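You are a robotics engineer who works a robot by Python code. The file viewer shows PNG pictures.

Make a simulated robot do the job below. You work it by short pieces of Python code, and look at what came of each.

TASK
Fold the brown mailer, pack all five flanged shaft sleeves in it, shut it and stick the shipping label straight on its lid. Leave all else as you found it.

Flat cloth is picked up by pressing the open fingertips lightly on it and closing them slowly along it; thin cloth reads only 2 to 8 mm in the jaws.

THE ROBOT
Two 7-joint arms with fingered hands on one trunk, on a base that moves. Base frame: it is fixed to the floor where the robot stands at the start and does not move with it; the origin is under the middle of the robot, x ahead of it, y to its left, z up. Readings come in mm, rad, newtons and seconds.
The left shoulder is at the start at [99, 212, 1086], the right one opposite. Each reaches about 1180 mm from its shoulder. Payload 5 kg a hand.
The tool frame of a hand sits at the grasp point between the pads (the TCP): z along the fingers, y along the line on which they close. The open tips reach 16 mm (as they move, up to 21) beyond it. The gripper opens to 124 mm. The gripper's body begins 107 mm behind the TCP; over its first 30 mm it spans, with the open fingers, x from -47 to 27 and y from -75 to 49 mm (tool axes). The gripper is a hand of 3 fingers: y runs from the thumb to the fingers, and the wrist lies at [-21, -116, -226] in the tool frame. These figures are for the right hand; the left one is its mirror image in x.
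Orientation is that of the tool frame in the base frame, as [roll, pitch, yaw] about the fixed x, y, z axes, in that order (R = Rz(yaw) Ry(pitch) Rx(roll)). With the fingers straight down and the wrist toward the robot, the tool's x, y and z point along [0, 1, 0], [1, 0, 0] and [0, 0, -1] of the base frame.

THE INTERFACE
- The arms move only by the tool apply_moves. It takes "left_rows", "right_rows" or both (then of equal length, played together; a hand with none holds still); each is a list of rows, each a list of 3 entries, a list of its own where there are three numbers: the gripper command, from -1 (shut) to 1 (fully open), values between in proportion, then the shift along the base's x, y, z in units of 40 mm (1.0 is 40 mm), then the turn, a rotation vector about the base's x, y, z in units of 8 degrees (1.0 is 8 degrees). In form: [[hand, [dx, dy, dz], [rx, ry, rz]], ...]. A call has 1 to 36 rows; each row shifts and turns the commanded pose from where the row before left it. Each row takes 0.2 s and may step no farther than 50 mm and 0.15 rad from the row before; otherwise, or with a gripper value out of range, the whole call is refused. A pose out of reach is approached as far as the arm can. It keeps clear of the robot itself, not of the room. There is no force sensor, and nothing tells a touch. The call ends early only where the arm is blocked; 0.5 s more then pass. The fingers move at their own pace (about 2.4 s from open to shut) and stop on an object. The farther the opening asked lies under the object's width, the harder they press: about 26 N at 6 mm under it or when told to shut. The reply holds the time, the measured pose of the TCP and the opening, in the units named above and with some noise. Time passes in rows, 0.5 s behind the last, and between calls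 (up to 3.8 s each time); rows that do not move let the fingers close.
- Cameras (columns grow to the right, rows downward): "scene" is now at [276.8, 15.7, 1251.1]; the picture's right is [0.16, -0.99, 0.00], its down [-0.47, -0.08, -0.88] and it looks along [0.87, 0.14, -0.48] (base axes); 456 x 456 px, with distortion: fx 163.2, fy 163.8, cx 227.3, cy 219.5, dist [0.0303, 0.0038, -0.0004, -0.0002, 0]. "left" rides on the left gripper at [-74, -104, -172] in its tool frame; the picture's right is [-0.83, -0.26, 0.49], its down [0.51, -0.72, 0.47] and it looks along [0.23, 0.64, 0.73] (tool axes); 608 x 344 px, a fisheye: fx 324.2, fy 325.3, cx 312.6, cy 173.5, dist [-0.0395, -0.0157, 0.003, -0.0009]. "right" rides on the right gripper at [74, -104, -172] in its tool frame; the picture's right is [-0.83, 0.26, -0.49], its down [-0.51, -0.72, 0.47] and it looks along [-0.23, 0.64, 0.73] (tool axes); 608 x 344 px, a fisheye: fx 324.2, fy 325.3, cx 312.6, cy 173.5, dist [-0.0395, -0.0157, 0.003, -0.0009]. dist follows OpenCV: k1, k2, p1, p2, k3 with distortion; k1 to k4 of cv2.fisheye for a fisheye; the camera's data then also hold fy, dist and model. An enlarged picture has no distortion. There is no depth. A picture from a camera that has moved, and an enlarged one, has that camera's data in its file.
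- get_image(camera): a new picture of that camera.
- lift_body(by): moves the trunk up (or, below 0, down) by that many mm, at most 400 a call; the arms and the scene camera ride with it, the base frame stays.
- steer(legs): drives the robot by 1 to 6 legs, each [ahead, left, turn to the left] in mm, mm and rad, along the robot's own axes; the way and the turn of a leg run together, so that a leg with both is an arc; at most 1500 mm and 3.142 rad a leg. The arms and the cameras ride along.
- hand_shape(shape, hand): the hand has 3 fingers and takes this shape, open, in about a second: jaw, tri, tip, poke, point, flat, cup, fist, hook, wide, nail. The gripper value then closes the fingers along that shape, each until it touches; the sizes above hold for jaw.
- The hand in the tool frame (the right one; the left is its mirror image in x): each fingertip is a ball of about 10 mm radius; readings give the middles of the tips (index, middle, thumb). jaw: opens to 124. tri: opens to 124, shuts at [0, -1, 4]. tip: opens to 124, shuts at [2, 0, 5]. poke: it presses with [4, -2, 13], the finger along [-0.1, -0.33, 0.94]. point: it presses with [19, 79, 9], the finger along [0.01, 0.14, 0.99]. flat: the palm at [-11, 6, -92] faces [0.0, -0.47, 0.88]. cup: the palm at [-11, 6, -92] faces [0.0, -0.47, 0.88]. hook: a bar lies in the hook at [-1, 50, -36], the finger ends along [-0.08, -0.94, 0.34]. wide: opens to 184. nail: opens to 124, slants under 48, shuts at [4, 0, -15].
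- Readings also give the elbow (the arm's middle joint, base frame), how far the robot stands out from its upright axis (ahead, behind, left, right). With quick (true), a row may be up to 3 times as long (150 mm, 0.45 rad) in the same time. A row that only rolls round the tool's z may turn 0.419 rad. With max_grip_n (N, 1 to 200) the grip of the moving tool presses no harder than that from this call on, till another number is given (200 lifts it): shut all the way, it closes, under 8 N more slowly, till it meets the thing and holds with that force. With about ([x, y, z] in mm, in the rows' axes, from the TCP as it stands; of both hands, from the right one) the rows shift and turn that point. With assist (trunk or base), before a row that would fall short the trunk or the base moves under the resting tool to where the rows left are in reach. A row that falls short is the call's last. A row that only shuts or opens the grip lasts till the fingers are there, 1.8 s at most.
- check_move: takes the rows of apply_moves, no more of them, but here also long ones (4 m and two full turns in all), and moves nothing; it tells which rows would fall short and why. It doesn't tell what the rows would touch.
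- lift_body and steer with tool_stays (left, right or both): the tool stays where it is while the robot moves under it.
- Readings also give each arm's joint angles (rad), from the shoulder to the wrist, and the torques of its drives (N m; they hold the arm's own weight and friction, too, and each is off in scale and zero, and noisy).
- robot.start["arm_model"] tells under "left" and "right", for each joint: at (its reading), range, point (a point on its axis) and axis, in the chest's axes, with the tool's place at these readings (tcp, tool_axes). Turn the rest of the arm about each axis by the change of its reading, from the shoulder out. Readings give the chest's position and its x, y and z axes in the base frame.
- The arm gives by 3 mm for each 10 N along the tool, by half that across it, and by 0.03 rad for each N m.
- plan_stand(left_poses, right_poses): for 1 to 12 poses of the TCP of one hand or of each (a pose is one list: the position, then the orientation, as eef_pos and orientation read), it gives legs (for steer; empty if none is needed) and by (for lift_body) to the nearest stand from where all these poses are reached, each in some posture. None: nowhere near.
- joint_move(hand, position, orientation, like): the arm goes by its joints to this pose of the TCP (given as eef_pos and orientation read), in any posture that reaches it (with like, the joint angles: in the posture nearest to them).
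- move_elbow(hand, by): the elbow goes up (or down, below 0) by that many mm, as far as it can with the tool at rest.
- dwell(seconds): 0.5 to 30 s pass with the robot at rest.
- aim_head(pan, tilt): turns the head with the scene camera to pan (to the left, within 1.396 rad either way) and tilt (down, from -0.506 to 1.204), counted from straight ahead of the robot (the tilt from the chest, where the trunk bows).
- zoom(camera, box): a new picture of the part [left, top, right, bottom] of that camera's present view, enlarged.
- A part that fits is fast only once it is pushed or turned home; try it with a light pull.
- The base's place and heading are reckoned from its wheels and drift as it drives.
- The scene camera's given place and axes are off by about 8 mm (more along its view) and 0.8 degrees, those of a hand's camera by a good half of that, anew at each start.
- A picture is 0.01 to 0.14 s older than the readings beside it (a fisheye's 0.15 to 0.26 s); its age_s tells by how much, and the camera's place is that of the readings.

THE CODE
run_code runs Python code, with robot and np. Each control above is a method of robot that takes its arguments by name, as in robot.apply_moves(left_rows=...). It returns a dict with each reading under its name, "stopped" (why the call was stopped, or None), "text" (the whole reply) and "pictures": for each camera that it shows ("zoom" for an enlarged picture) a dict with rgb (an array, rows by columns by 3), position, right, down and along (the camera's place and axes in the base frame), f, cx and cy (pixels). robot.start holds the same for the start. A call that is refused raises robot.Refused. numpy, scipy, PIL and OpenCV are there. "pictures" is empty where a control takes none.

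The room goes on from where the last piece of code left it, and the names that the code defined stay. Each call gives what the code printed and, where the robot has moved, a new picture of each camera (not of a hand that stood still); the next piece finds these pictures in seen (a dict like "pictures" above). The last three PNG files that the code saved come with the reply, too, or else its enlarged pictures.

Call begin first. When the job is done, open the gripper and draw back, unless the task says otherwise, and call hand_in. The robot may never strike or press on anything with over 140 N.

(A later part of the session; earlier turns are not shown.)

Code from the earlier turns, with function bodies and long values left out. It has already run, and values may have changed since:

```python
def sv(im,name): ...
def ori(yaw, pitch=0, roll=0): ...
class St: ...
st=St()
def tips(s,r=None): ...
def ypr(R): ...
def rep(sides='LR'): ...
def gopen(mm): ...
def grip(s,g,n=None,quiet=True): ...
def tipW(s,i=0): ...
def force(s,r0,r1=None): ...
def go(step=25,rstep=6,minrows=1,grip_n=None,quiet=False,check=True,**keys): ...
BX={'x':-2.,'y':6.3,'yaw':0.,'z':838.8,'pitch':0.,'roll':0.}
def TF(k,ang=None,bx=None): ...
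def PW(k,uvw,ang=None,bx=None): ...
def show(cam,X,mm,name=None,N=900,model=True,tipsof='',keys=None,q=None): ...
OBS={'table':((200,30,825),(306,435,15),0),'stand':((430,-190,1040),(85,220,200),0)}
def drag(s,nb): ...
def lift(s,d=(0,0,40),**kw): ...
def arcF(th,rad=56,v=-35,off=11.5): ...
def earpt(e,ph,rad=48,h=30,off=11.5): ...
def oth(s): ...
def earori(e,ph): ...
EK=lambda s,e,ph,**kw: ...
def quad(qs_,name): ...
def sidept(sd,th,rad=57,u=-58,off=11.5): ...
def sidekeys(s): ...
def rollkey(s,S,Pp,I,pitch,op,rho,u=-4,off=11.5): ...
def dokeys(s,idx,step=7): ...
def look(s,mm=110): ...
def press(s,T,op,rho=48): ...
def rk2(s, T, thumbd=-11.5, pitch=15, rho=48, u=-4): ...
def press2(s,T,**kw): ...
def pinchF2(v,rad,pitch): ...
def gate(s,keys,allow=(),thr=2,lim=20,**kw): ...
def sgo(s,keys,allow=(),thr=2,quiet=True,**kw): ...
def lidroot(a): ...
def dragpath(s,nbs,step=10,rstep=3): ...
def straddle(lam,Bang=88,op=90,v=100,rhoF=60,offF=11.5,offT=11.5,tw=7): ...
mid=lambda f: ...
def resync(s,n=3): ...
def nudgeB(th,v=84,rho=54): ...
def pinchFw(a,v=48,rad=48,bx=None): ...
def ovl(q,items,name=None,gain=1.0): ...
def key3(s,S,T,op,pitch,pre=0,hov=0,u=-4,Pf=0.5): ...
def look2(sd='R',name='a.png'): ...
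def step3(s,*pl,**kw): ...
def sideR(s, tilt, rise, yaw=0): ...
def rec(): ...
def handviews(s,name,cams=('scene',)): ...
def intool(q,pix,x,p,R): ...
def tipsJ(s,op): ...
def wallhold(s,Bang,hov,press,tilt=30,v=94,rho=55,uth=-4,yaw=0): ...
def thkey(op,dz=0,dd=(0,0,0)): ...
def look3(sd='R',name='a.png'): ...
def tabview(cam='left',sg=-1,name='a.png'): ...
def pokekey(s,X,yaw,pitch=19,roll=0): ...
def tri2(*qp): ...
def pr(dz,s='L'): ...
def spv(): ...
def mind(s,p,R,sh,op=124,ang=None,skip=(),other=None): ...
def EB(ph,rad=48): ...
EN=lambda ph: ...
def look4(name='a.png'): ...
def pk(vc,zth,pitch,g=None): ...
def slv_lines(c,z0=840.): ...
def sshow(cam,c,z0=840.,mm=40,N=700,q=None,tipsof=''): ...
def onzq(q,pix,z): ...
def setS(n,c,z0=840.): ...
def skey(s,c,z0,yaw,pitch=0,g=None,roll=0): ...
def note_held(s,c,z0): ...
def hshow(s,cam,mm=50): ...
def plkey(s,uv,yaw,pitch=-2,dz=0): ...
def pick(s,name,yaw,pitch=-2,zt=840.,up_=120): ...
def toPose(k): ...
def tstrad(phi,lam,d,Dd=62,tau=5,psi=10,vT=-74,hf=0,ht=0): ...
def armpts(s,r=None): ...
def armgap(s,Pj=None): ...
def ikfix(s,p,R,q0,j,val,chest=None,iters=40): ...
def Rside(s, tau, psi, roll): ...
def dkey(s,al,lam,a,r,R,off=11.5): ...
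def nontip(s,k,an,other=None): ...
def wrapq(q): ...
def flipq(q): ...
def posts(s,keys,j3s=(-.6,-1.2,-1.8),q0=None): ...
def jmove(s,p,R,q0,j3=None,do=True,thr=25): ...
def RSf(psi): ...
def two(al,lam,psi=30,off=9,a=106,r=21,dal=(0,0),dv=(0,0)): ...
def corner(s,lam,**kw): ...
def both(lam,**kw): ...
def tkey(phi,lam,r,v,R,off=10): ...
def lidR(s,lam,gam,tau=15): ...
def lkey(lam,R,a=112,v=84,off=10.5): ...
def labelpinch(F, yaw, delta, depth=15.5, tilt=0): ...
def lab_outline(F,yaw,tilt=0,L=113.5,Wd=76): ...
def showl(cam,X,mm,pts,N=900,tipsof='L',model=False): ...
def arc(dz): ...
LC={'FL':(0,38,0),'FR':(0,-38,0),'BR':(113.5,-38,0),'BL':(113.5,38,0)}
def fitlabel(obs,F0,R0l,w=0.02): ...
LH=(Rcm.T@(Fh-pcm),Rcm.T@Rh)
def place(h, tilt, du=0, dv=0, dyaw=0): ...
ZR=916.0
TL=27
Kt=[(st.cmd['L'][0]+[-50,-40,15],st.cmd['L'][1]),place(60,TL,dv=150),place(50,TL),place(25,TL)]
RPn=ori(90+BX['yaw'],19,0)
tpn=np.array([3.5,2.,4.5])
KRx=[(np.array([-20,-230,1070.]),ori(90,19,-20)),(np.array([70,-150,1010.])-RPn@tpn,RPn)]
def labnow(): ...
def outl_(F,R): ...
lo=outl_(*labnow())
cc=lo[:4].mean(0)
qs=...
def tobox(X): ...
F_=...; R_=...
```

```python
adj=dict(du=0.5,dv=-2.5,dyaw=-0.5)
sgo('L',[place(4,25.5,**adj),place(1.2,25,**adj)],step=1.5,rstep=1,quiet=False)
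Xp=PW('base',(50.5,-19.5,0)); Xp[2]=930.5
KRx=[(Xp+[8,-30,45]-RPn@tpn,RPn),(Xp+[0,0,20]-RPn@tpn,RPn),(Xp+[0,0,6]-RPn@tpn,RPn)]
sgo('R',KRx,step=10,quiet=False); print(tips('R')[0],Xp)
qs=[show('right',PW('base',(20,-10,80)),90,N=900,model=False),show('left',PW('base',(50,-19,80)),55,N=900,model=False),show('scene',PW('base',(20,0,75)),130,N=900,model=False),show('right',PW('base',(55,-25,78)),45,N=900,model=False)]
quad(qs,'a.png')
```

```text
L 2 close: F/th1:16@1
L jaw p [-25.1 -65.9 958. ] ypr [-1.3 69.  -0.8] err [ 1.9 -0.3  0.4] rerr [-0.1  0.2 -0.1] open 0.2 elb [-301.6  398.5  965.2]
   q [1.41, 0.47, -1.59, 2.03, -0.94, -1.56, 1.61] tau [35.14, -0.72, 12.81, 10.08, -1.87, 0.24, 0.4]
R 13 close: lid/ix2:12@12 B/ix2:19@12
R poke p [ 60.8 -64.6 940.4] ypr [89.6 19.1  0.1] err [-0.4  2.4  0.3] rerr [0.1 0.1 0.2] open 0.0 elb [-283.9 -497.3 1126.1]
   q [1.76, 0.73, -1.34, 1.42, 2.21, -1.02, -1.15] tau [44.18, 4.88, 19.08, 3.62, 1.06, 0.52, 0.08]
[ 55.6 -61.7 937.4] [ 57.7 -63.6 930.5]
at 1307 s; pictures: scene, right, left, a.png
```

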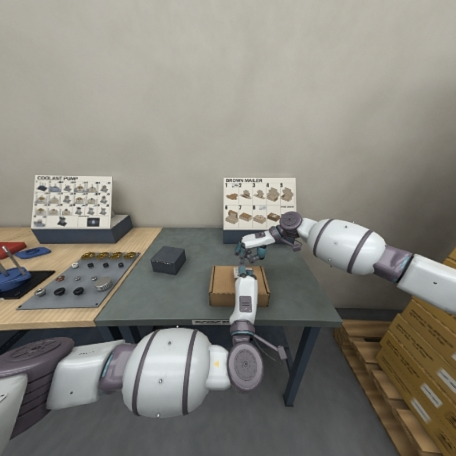

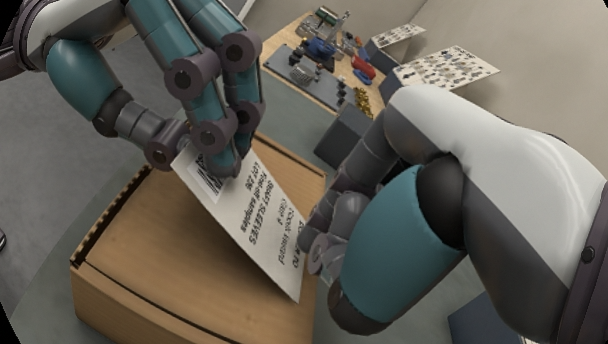

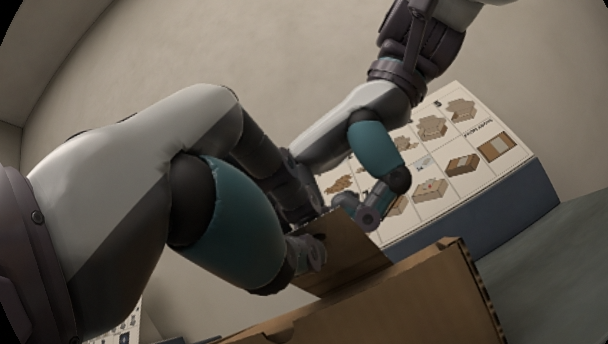

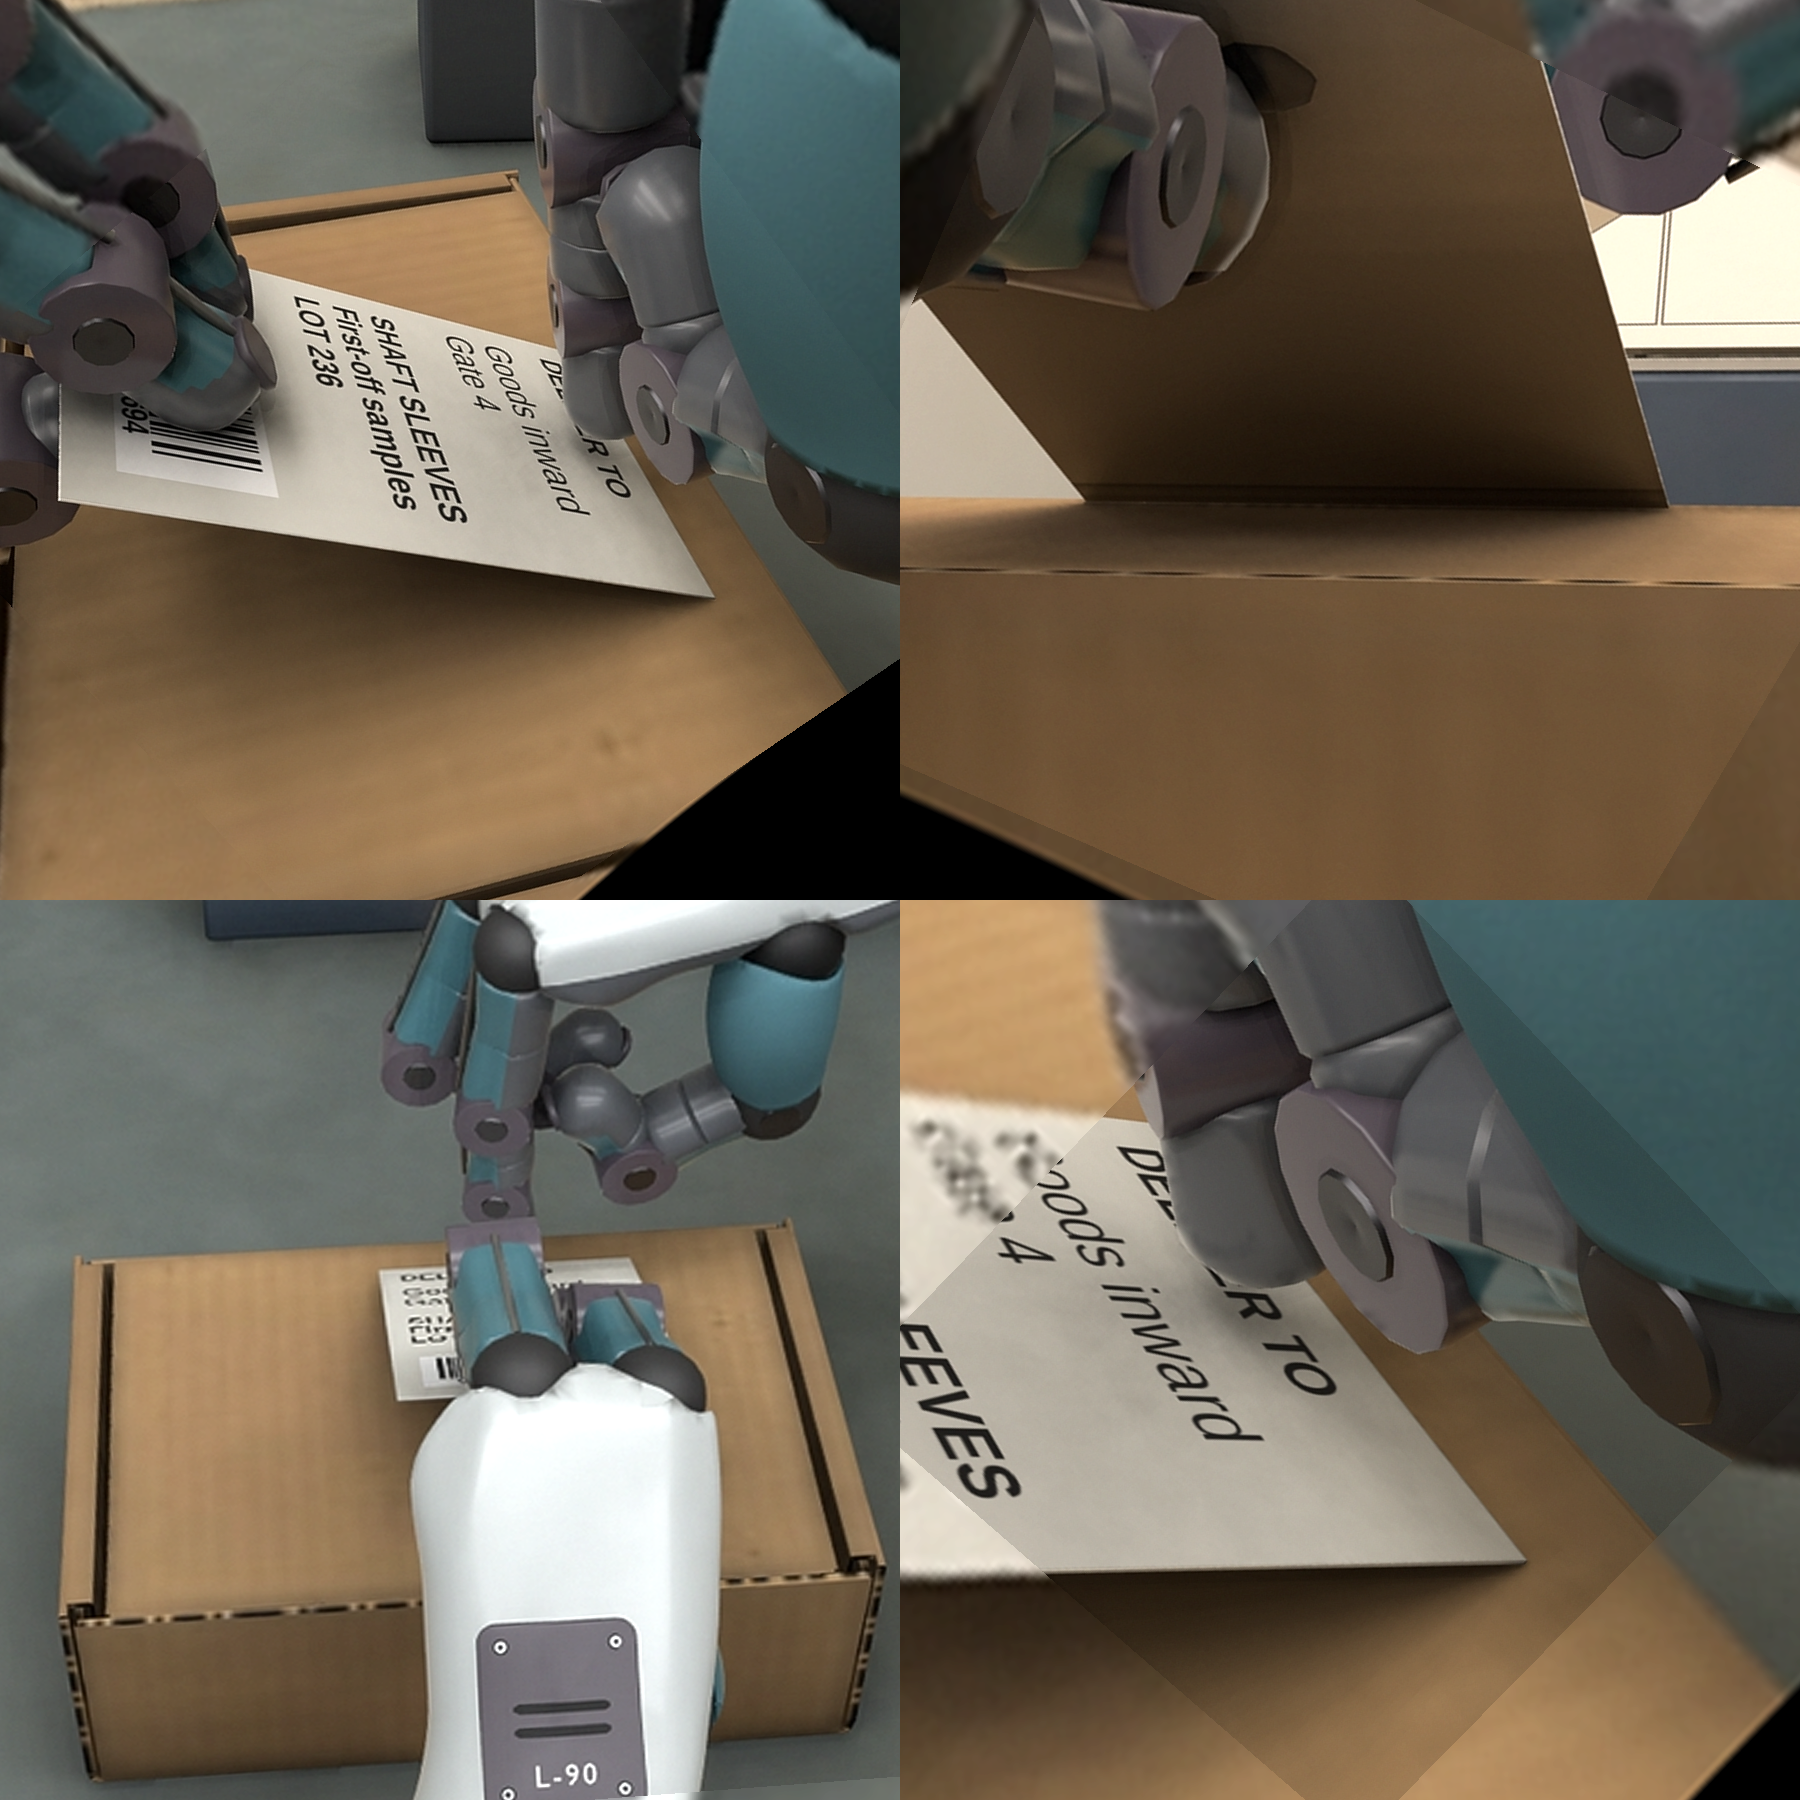

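```python
st.last=robot.dwell(seconds=.5); rep()
F,Rl_=labnow(); print(F,ypr(Rl_) if False else '', outl_(F,Rl_))
print('Xp',Xp,'tpn',tpn,'RPn',ypr(RPn),'adj',adj,'ZR',ZR)
print('tipR',tipW('R',0),'tipsL',tips('L'))
X=(20,-63,930)
qs_=[showl('scene',X,260,outl_(F,Rl_),N=700,tipsof=''),showl('right',X,260,outl_(F,Rl_),N=700,tipsof=''),showl('left',X,260,outl_(F,Rl_),N=700,tipsof='')]
sv(np.hstack([q['ov'] for q in qs_]),'a.png')
```

```text
L jaw p [-25.1 -65.9 958.2] ypr [-1.3 69.  -0.8] err [ 1.9 -0.3  0.6] rerr [-0.1  0.2 -0.1] open 0.7 elb [-301.6  398.5  965.2]
   q [1.41, 0.47, -1.59, 2.03, -0.94, -1.56, 1.61] tau [35.11, -0.14, 13.01, 10.51, -1.77, 0.32, 0.4]
R poke p [ 60.8 -64.6 940.3] ypr [89.6 19.1  0.1] err [-0.4  2.4  0.2] rerr [0.1 0.1 0.2] open 0.0 elb [-283.9 -497.3 1126.1]
   q [1.76, 0.73, -1.34, 1.42, 2.21, -1.02, -1.15] tau [43.24, 5.2, 18.68, 4.11, 1.33, 0.57, 0.12]
[-37.6 -63.7 965.2]  [[ -36.9  -25.7  965.2]
 [ -38.4 -101.7  965.2]
 [  64.5 -103.6  917.2]
 [  65.9  -27.7  917.2]
 [ -36.9  -25.7  965.2]]
Xp [ 57.7 -63.6 930.5] tpn [3.5 2.  4.5] RPn [89.4 19.   0. ] adj {'du': 0.5, 'dv': -2.5, 'dyaw': -0.5} ZR 916.0
tipR [ 55.6 -61.7 937.3] tipsL [[-18.8 -74.8 963. ]
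 [-18.  -51.3 964.2]
 [-27.5 -65.7 949.7]]
at 1307 s; pictures: scene
```

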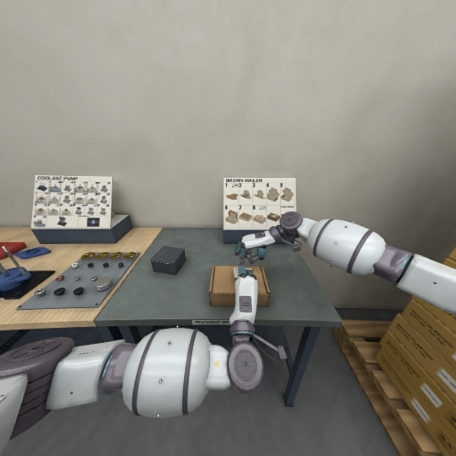

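```python
import os; print(os.getcwd(), os.path.getmtime('a.png'))
quad(qs_+[qs_[0]],'a.png')
```

```text
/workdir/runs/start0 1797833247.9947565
at 1307 s; pictures: a.png
```

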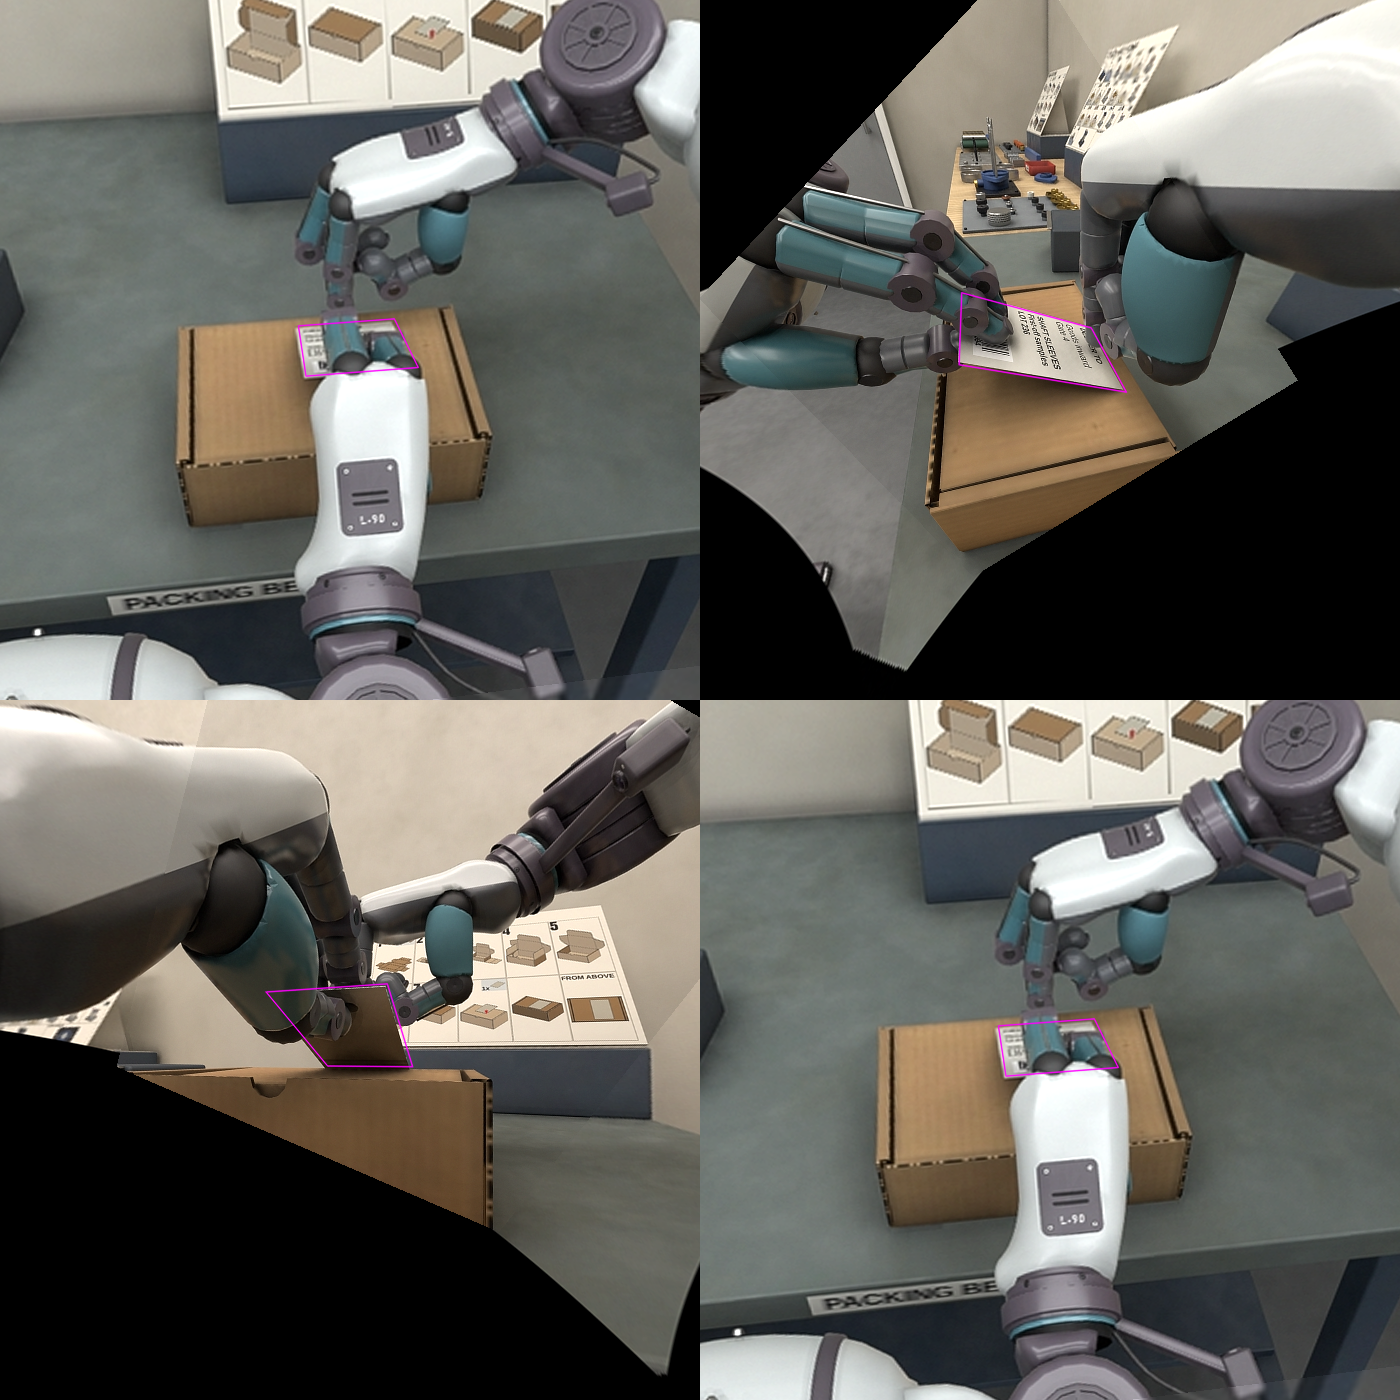

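```python
rb=robot.dwell(seconds=.5); st.last=rb
print(st.cmd['R'][0], st.cmd['R'][0]+RPn@tpn)
for i in range(4):
    lift('R',(0,0,-2 if i<3 else -1)); 
    print(i,'tip',np.round(tipW('R',0),1),'f',np.round(force('R',rb),1),'fL',np.round(force('L',rb),1),'ft',st.last['right_fingertips'][0],'L open',st.last['left_opening'])
    if abs(force('R',rb)[2])>5: break
X=(40,-63,930)
F,Rl_=labnow()
qs_=[showl('right',X,110,outl_(F,Rl_),N=700,tipsof='R'),showl('left',X,110,outl_(F,Rl_),N=700,tipsof='R')]
quad(qs_,'a.png')
```

```text
[ 61.2 -67.  940.1] [ 57.7 -63.6 936.5]
0 tip [ 55.9 -63.1 935.3] f [0.8 0.7 0.1] fL [-0.2  0.3  0.2] ft [5.2, 1.7, 3.8] L open 0.7
1 tip [ 55.8 -62.7 932.9] f [ 0.  -0.2  0. ] fL [-0.3  0.5 -0.2] ft [5.2, 1.7, 3.8] L open 0.8
2 tip [ 56.3 -63.3 931.2] f [-0.3 -0.1 -0.4] fL [-0.4  0.2  0. ] ft [3.9, 1.7, 4.0] L open 0.7
3 tip [ 57.2 -63.9 930.5] f [ 0.3  0.4 -1.4] fL [0.7 0.2 0.1] ft [3.5, 1.5, 4.0] L open 0.7
at 1310 s; pictures: scene, right, a.png
```

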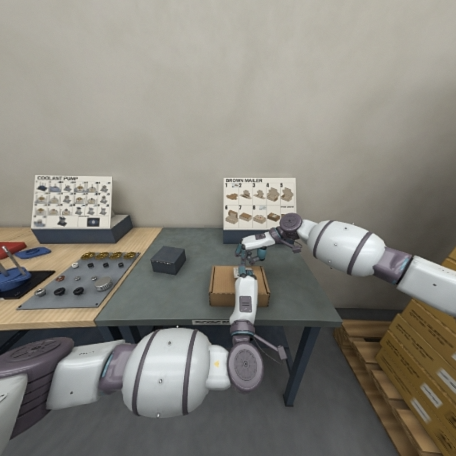

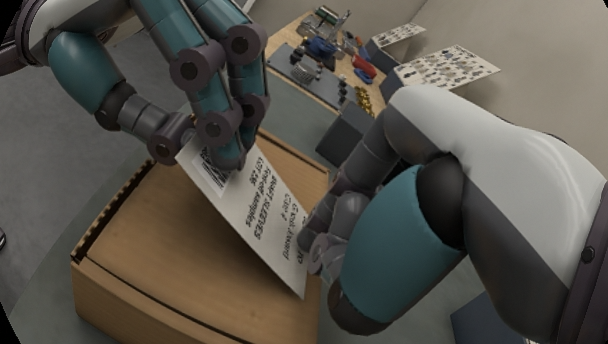

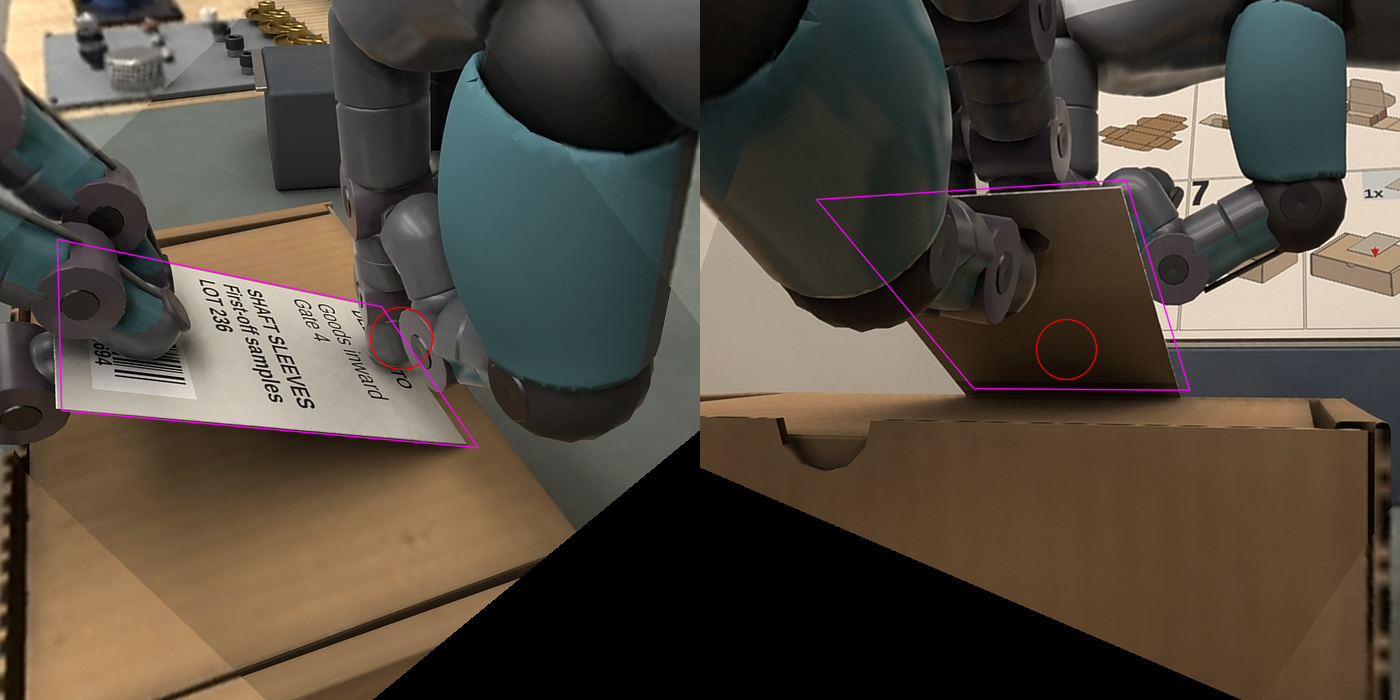

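```python
lift('R',(0,0,-1.2)); print('tip',np.round(tipW('R',0),1),'f',np.round(force('R',rb),1),'ft',st.last['right_fingertips'][0])
grip('L',gopen(7)); print(st.last['left_opening'],tips('L'))
print('tip',np.round(tipW('R',0),1),'f',np.round(force('R',rb),1),'ft',st.last['right_fingertips'][0])
X=(20,-63,930)
qs_=[showl('right',X,110,outl_(F,Rl_),N=700,tipsof=''),showl('left',X,110,outl_(F,Rl_),N=700,tipsof='')]
quad(qs_,'a.png')
```

```text
tip [ 55.7 -64.4 930. ] f [ 0.1  0.5 -1.7] ft [5.1, 0.9, 4.2]
8.5 [[-16.6 -73.5 966.3]
 [-16.7 -49.9 966.9]
 [-28.6 -65.7 945.6]]
tip [ 56.3 -63.3 931.1] f [-0.5 -0.4 -1.6] ft [4.5, 2.1, 3.8]
at 1312 s; pictures: scene, left, a.png
```

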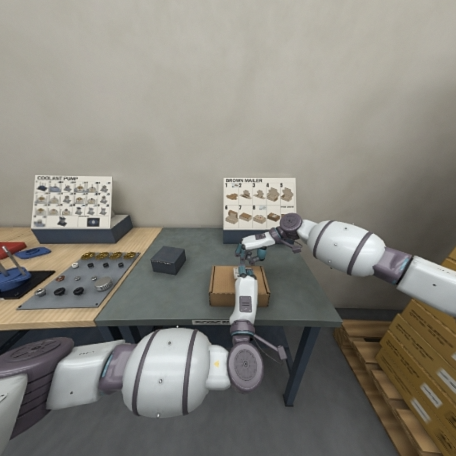

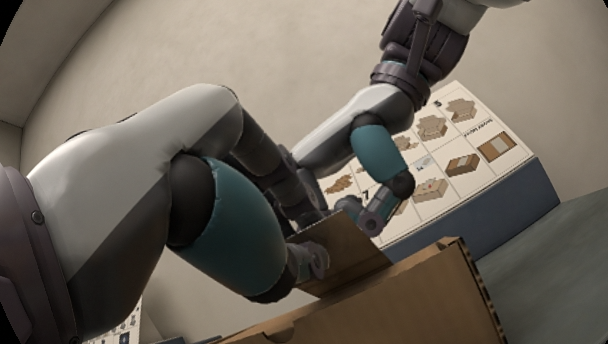

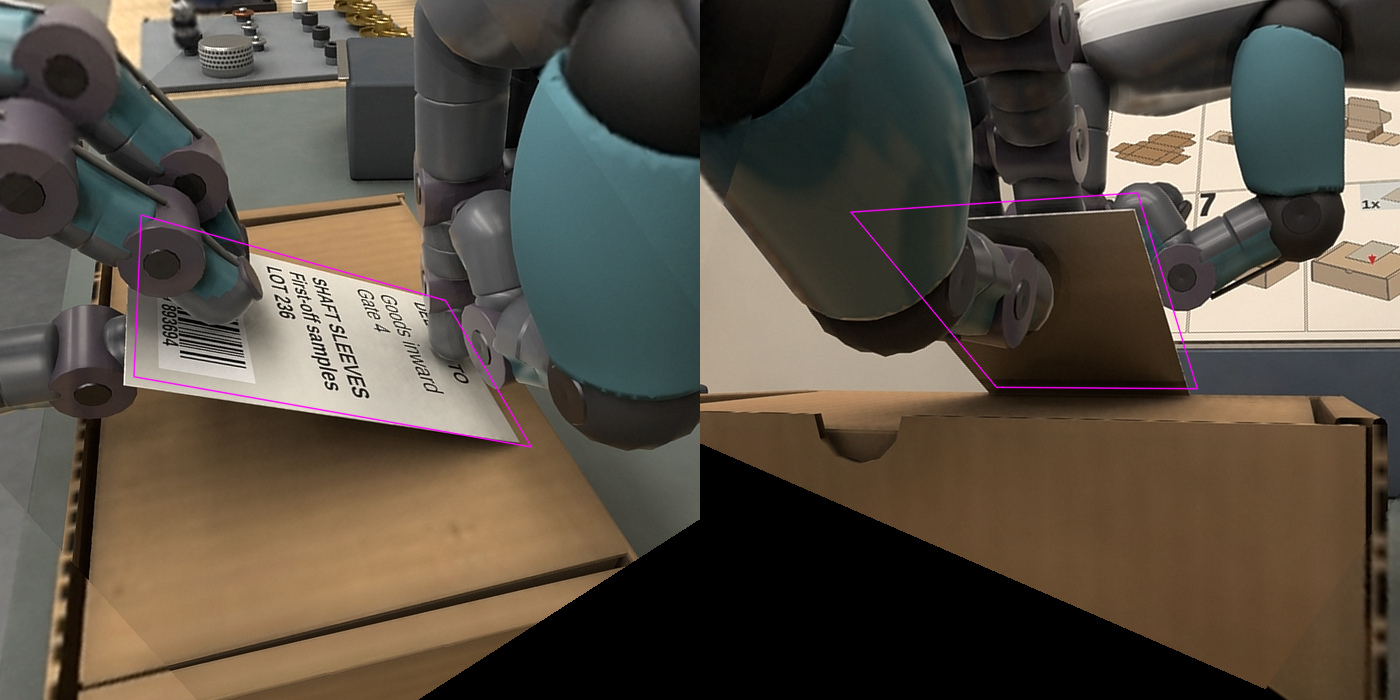

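```python
pL0,RL0=st.cmd['L']; pR0,RR0=st.cmd['R']
keys=[(pL0+np.array([du,0,dz]),RL0) for du,dz in [(-8,-6),(-16,-10),(-30,-12),(-60,0)]]
try: gate('L',keys,lim=30)
except Exception as e: print(e)
go(L=[keys[0]],R=[(pR0+[0,0,-1.2],RR0)],step=4,quiet=True)
print('tip',np.round(tipW('R',0),1),'f',np.round(force('R',rb),1),'ft',st.last['right_fingertips'][0],'thumb',tips('L')[2],'fL',np.round(force('L',rb),1))
X=(10,-63,930)
qs_=[showl('right',X,110,outl_(F,Rl_),N=700,tipsof=''),showl('left',X,110,outl_(F,Rl_),N=700,tipsof='')]
quad(qs_,'a.png')
```

```text
L 8 close: F/th1:4@1 T/th1:12@1 lid/th1:12@1
tip [ 56.4 -64.3 927.4] f [ 0.   0.2 -2.9] ft [5.2, 0.5, 3.7] thumb [-36.9 -64.8 939.7] fL [-1.4  0.5  0.3]
at 1313 s; pictures: scene, left, a.png
```

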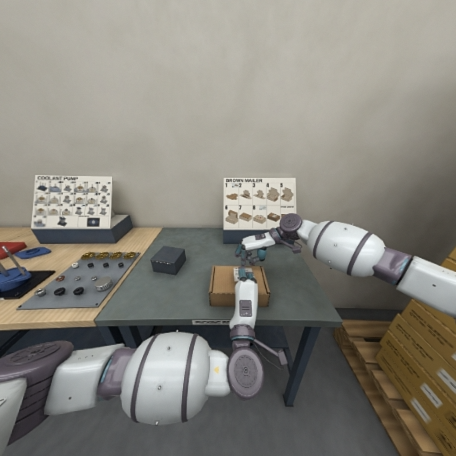

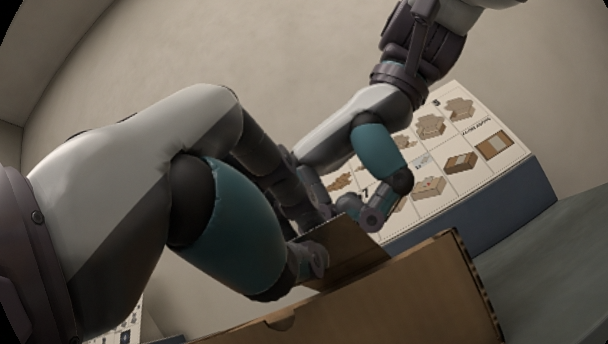

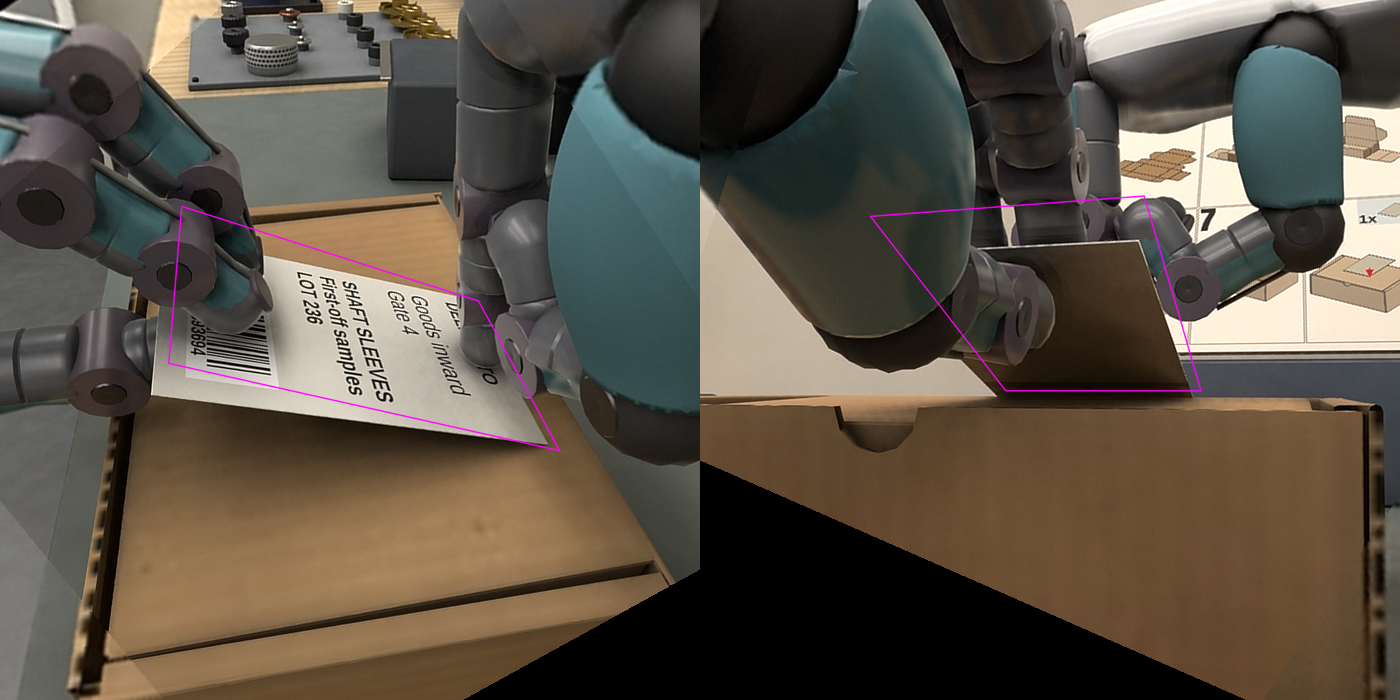

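```python
go(L=[keys[1]],R=[(pR0+[0,0,-1.8],RR0)],step=4,quiet=True)
print('tip',np.round(tipW('R',0),1),'f',np.round(force('R',rb),1),'ft',st.last['right_fingertips'][0],'thumb',tips('L')[2],'fL',np.round(force('L',rb),1))
k=(pL0+np.array([-23,0,-13]),RL0)
try: gate('L',[k],lim=30)
except Exception as e: print(e)
qs_=[showl('right',X,110,outl_(F,Rl_),N=700,tipsof=''),showl('left',X,110,outl_(F,Rl_),N=700,tipsof='')]
quad(qs_,'a.png')
```

```text
tip [ 57.  -64.1 926. ] f [ 0.8  0.2 -3.2] ft [3.8, 0.6, 4.9] thumb [-43.3 -65.5 936.1] fL [-1.4  0.6  0.2]
L 1 close: F/th2:4@0 T/th2:11@0 lid/th2:11@0
at 1314 s; pictures: scene, left, a.png
```

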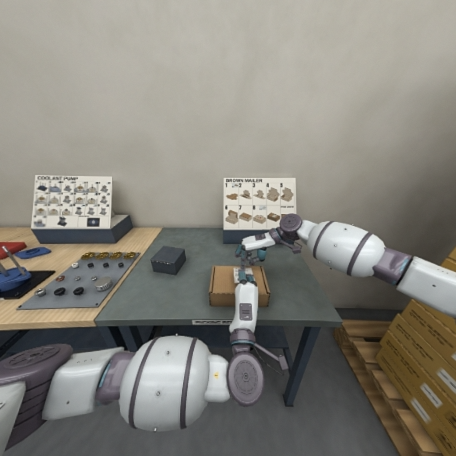

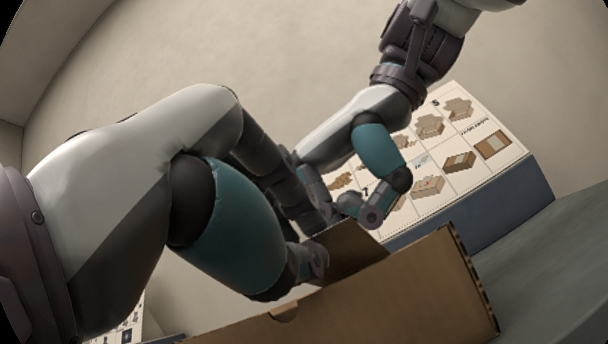

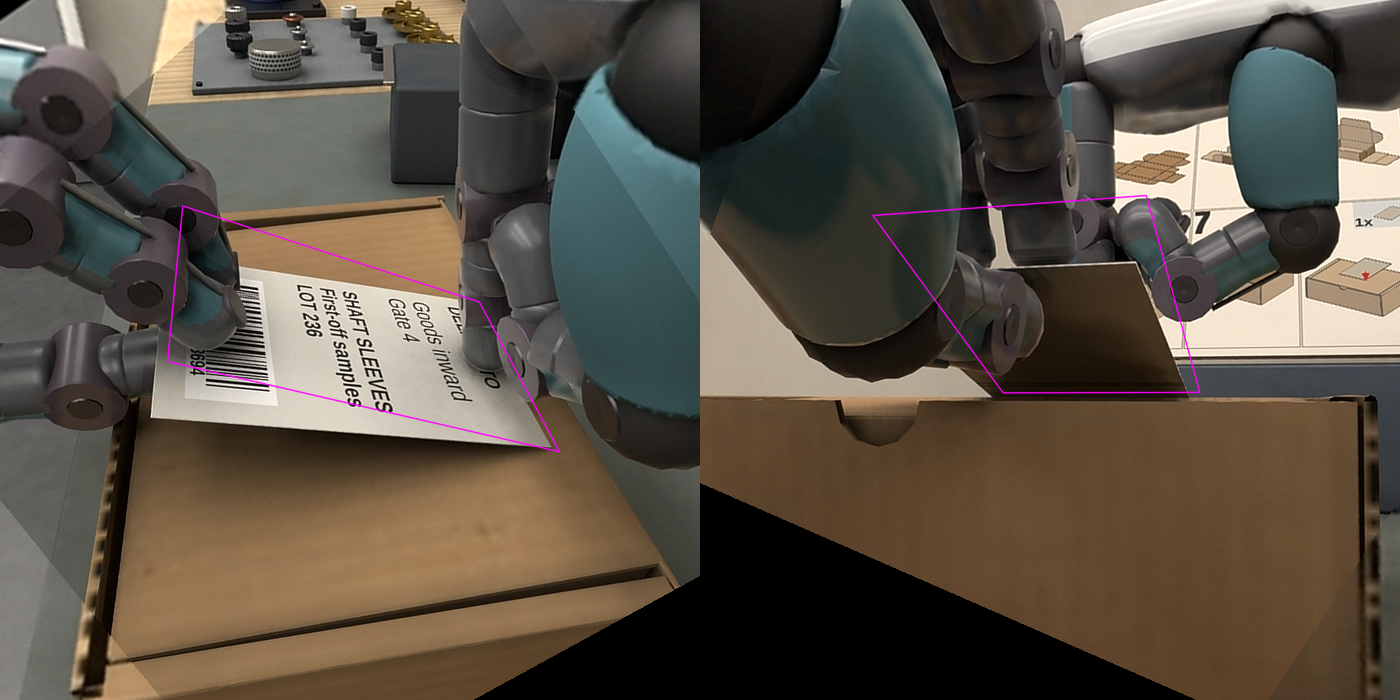

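```python
X=(10,-63,925)
q1=show('right',X,90,N=900,model=False); q2=show('scene',(10,-45,925),150,N=900,model=False)
sv(q1['ov'],'a.png'); sv(q2['ov'],'b.png')
q3=show('left',(10,-75,925),70,N=900,model=False); sv(q3['ov'],'c.png')
```

```text
at 1314 s; pictures: a.png, b.png, c.png
```

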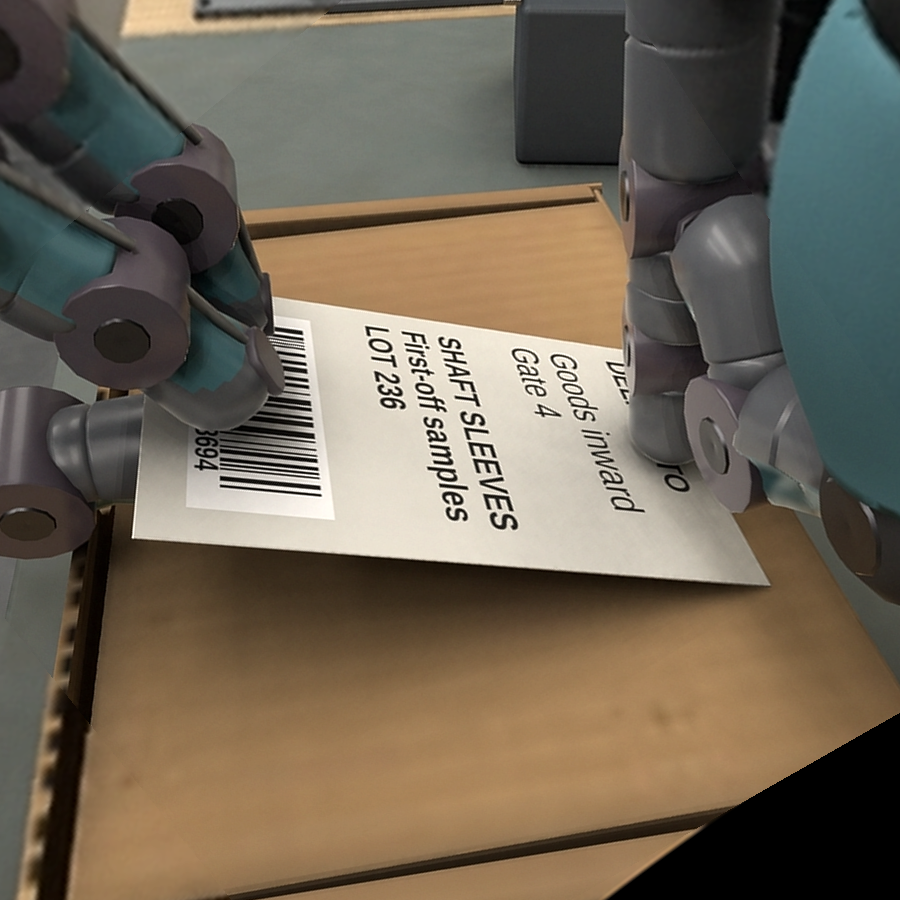

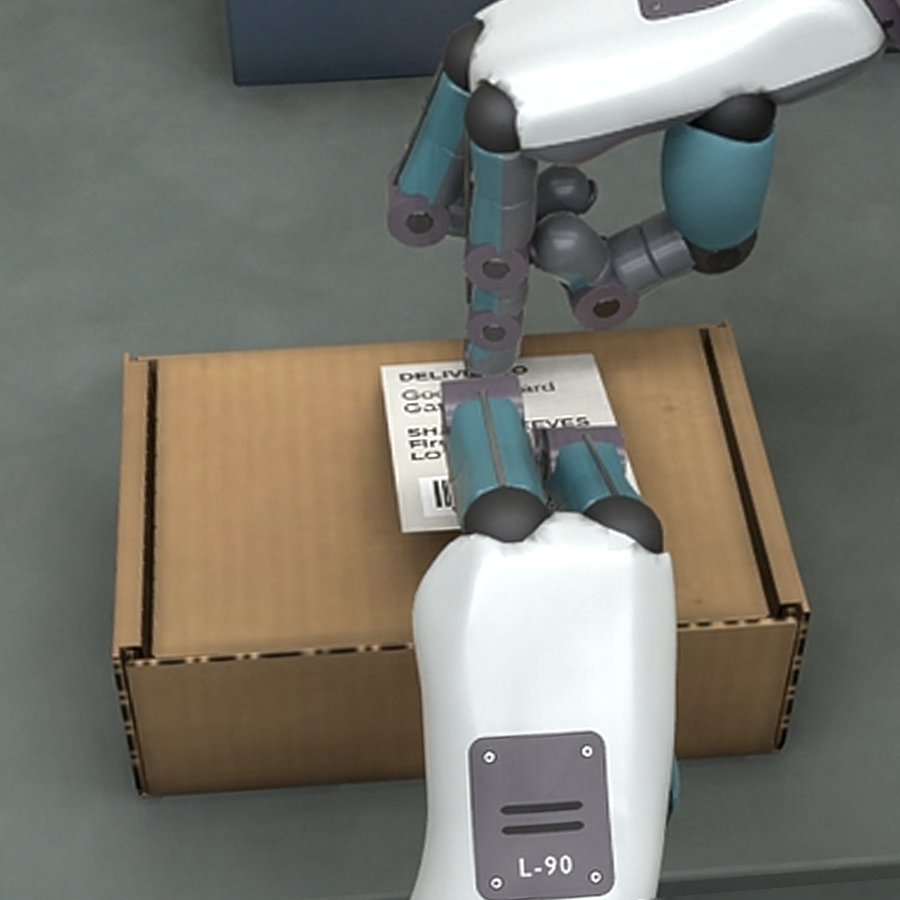

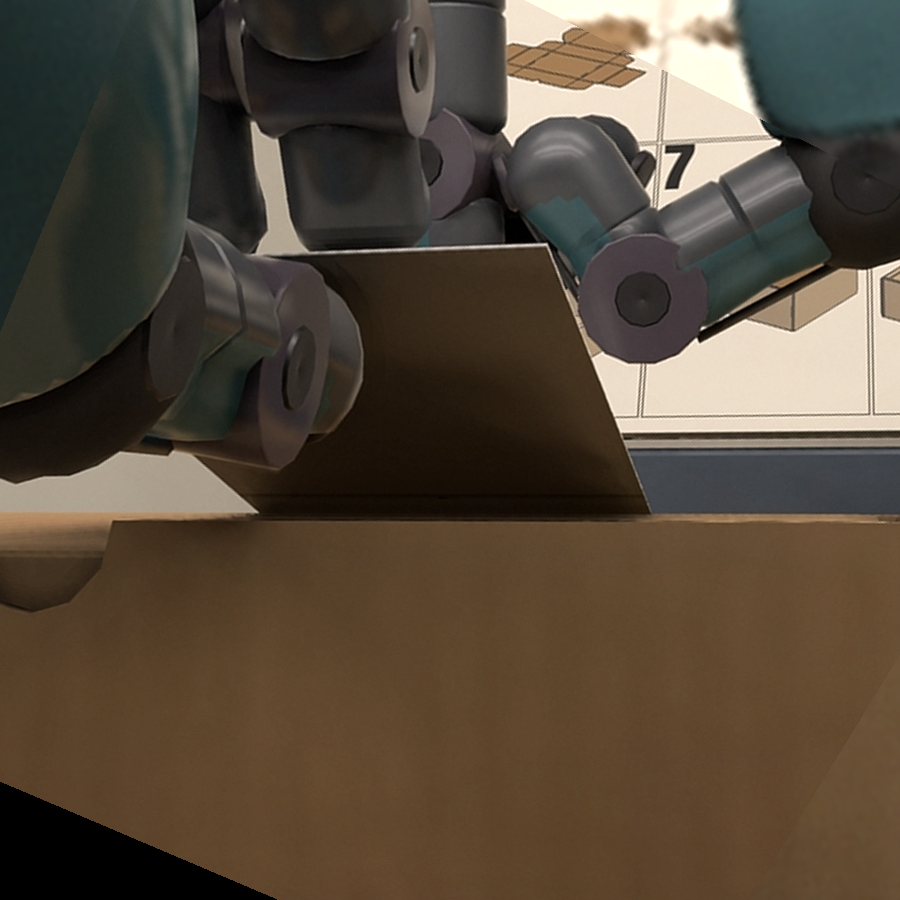

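```python
obs=[(q1,'FR',(132.5,538)),(q1,'BR',(769.5,585.5)),(q2,'BL',(380.5,365.5)),(q2,'BR',(593,354)),(q2,'FL',(402,532.5)),(q3,'FR',(546.5,243.5))]
Ff,Rf=fitlabel(obs,F,Rl_)
for nm,q,pix in [('BL',q2,(380.5,365.5)),('BR',q2,(593,354)),('boxBL',q2,(124.5,353)),('boxBR',q2,(728,321.5)),('slotBL',q2,(157,361)),('slotBR',q2,(700,328)),('r BR',q1,(769.5,585.5))]:
    print(nm,np.round(tobox(onzq(q,pix,916.3)),1))
print(np.round([tobox(x) for x in outl_(Ff,Rf)],1))
print('front',[np.round(tobox(onzq(q2,p,918)),1) for p in [(113,658),(809,612)]])
```

```text
F [-45.7 -62.6 947. ] yaw,tilt,roll [-0.2 16.  -0.3] res [0.5 0.3 0.4 0.5 0.6 0.3]
BL [55.5 18.9 74.6]
BR [ 55.3 -56.9  74.6]
boxBL [ 69.6 109.4  74.6]
boxBR [  68.6 -107.9   74.6]
slotBL [64.4 97.8 74.6]
slotBR [ 66.  -97.2  74.6]
r BR [ 56.4 -56.9  74.6]
[[-53.2  18.4 105.2]
 [-52.6 -57.6 105.6]
 [ 56.5 -56.9  74.3]
 [ 55.9  19.1  73.9]
 [-53.2  18.4 105.2]]
front [array([-72. , 108.5,  76.3]), array([ -71.3, -108.2,   76.3])]
at 1314 s; pictures: none, as the robot has not moved
```

```python
go(L=[(pL0+np.array([-23,0,-12]),RL0)],R=[(pR0+[0,0,-2.3],RR0)],step=3,quiet=True)
print('tip',np.round(tipW('R',0),1),'f',np.round(force('R',rb),1),'ft',st.last['right_fingertips'][0],'thumb',tips('L')[2],'fL',np.round(force('L',rb),1))
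go(L=[(pL0+np.array([-32,0,-13]),RL0)],R=[(pR0+[0,0,-2.8],RR0)],step=2,quiet=True)
print('tip',np.round(tipW('R',0),1),'f',np.round(force('R',rb),1),'ft',st.last['right_fingertips'][0],'thumb',tips('L')[2],'fL',np.round(force('L',rb),1))
X=(10,-63,920)
q1=show('right',X,100,N=700,model=False); q2=show('scene',(10,-45,920),150,N=700,model=False)
quad([q1,q2],'a.png')
```

```text
tip [ 55.2 -65.  924.7] f [ 0.5 -0.7 -1.1] ft [5.1, 0.8, 4.3] thumb [-51.3 -66.2 932.5] fL [-2.1  0.7  0.2]
tip [ 57.2 -64.  924.2] f [ 0.3 -0.3 -1.1] ft [3.8, 0.4, 5.0] thumb [-58.9 -66.1 931.5] fL [-2.7  0.9 -0.3]
at 1316 s; pictures: scene, left, a.png
```

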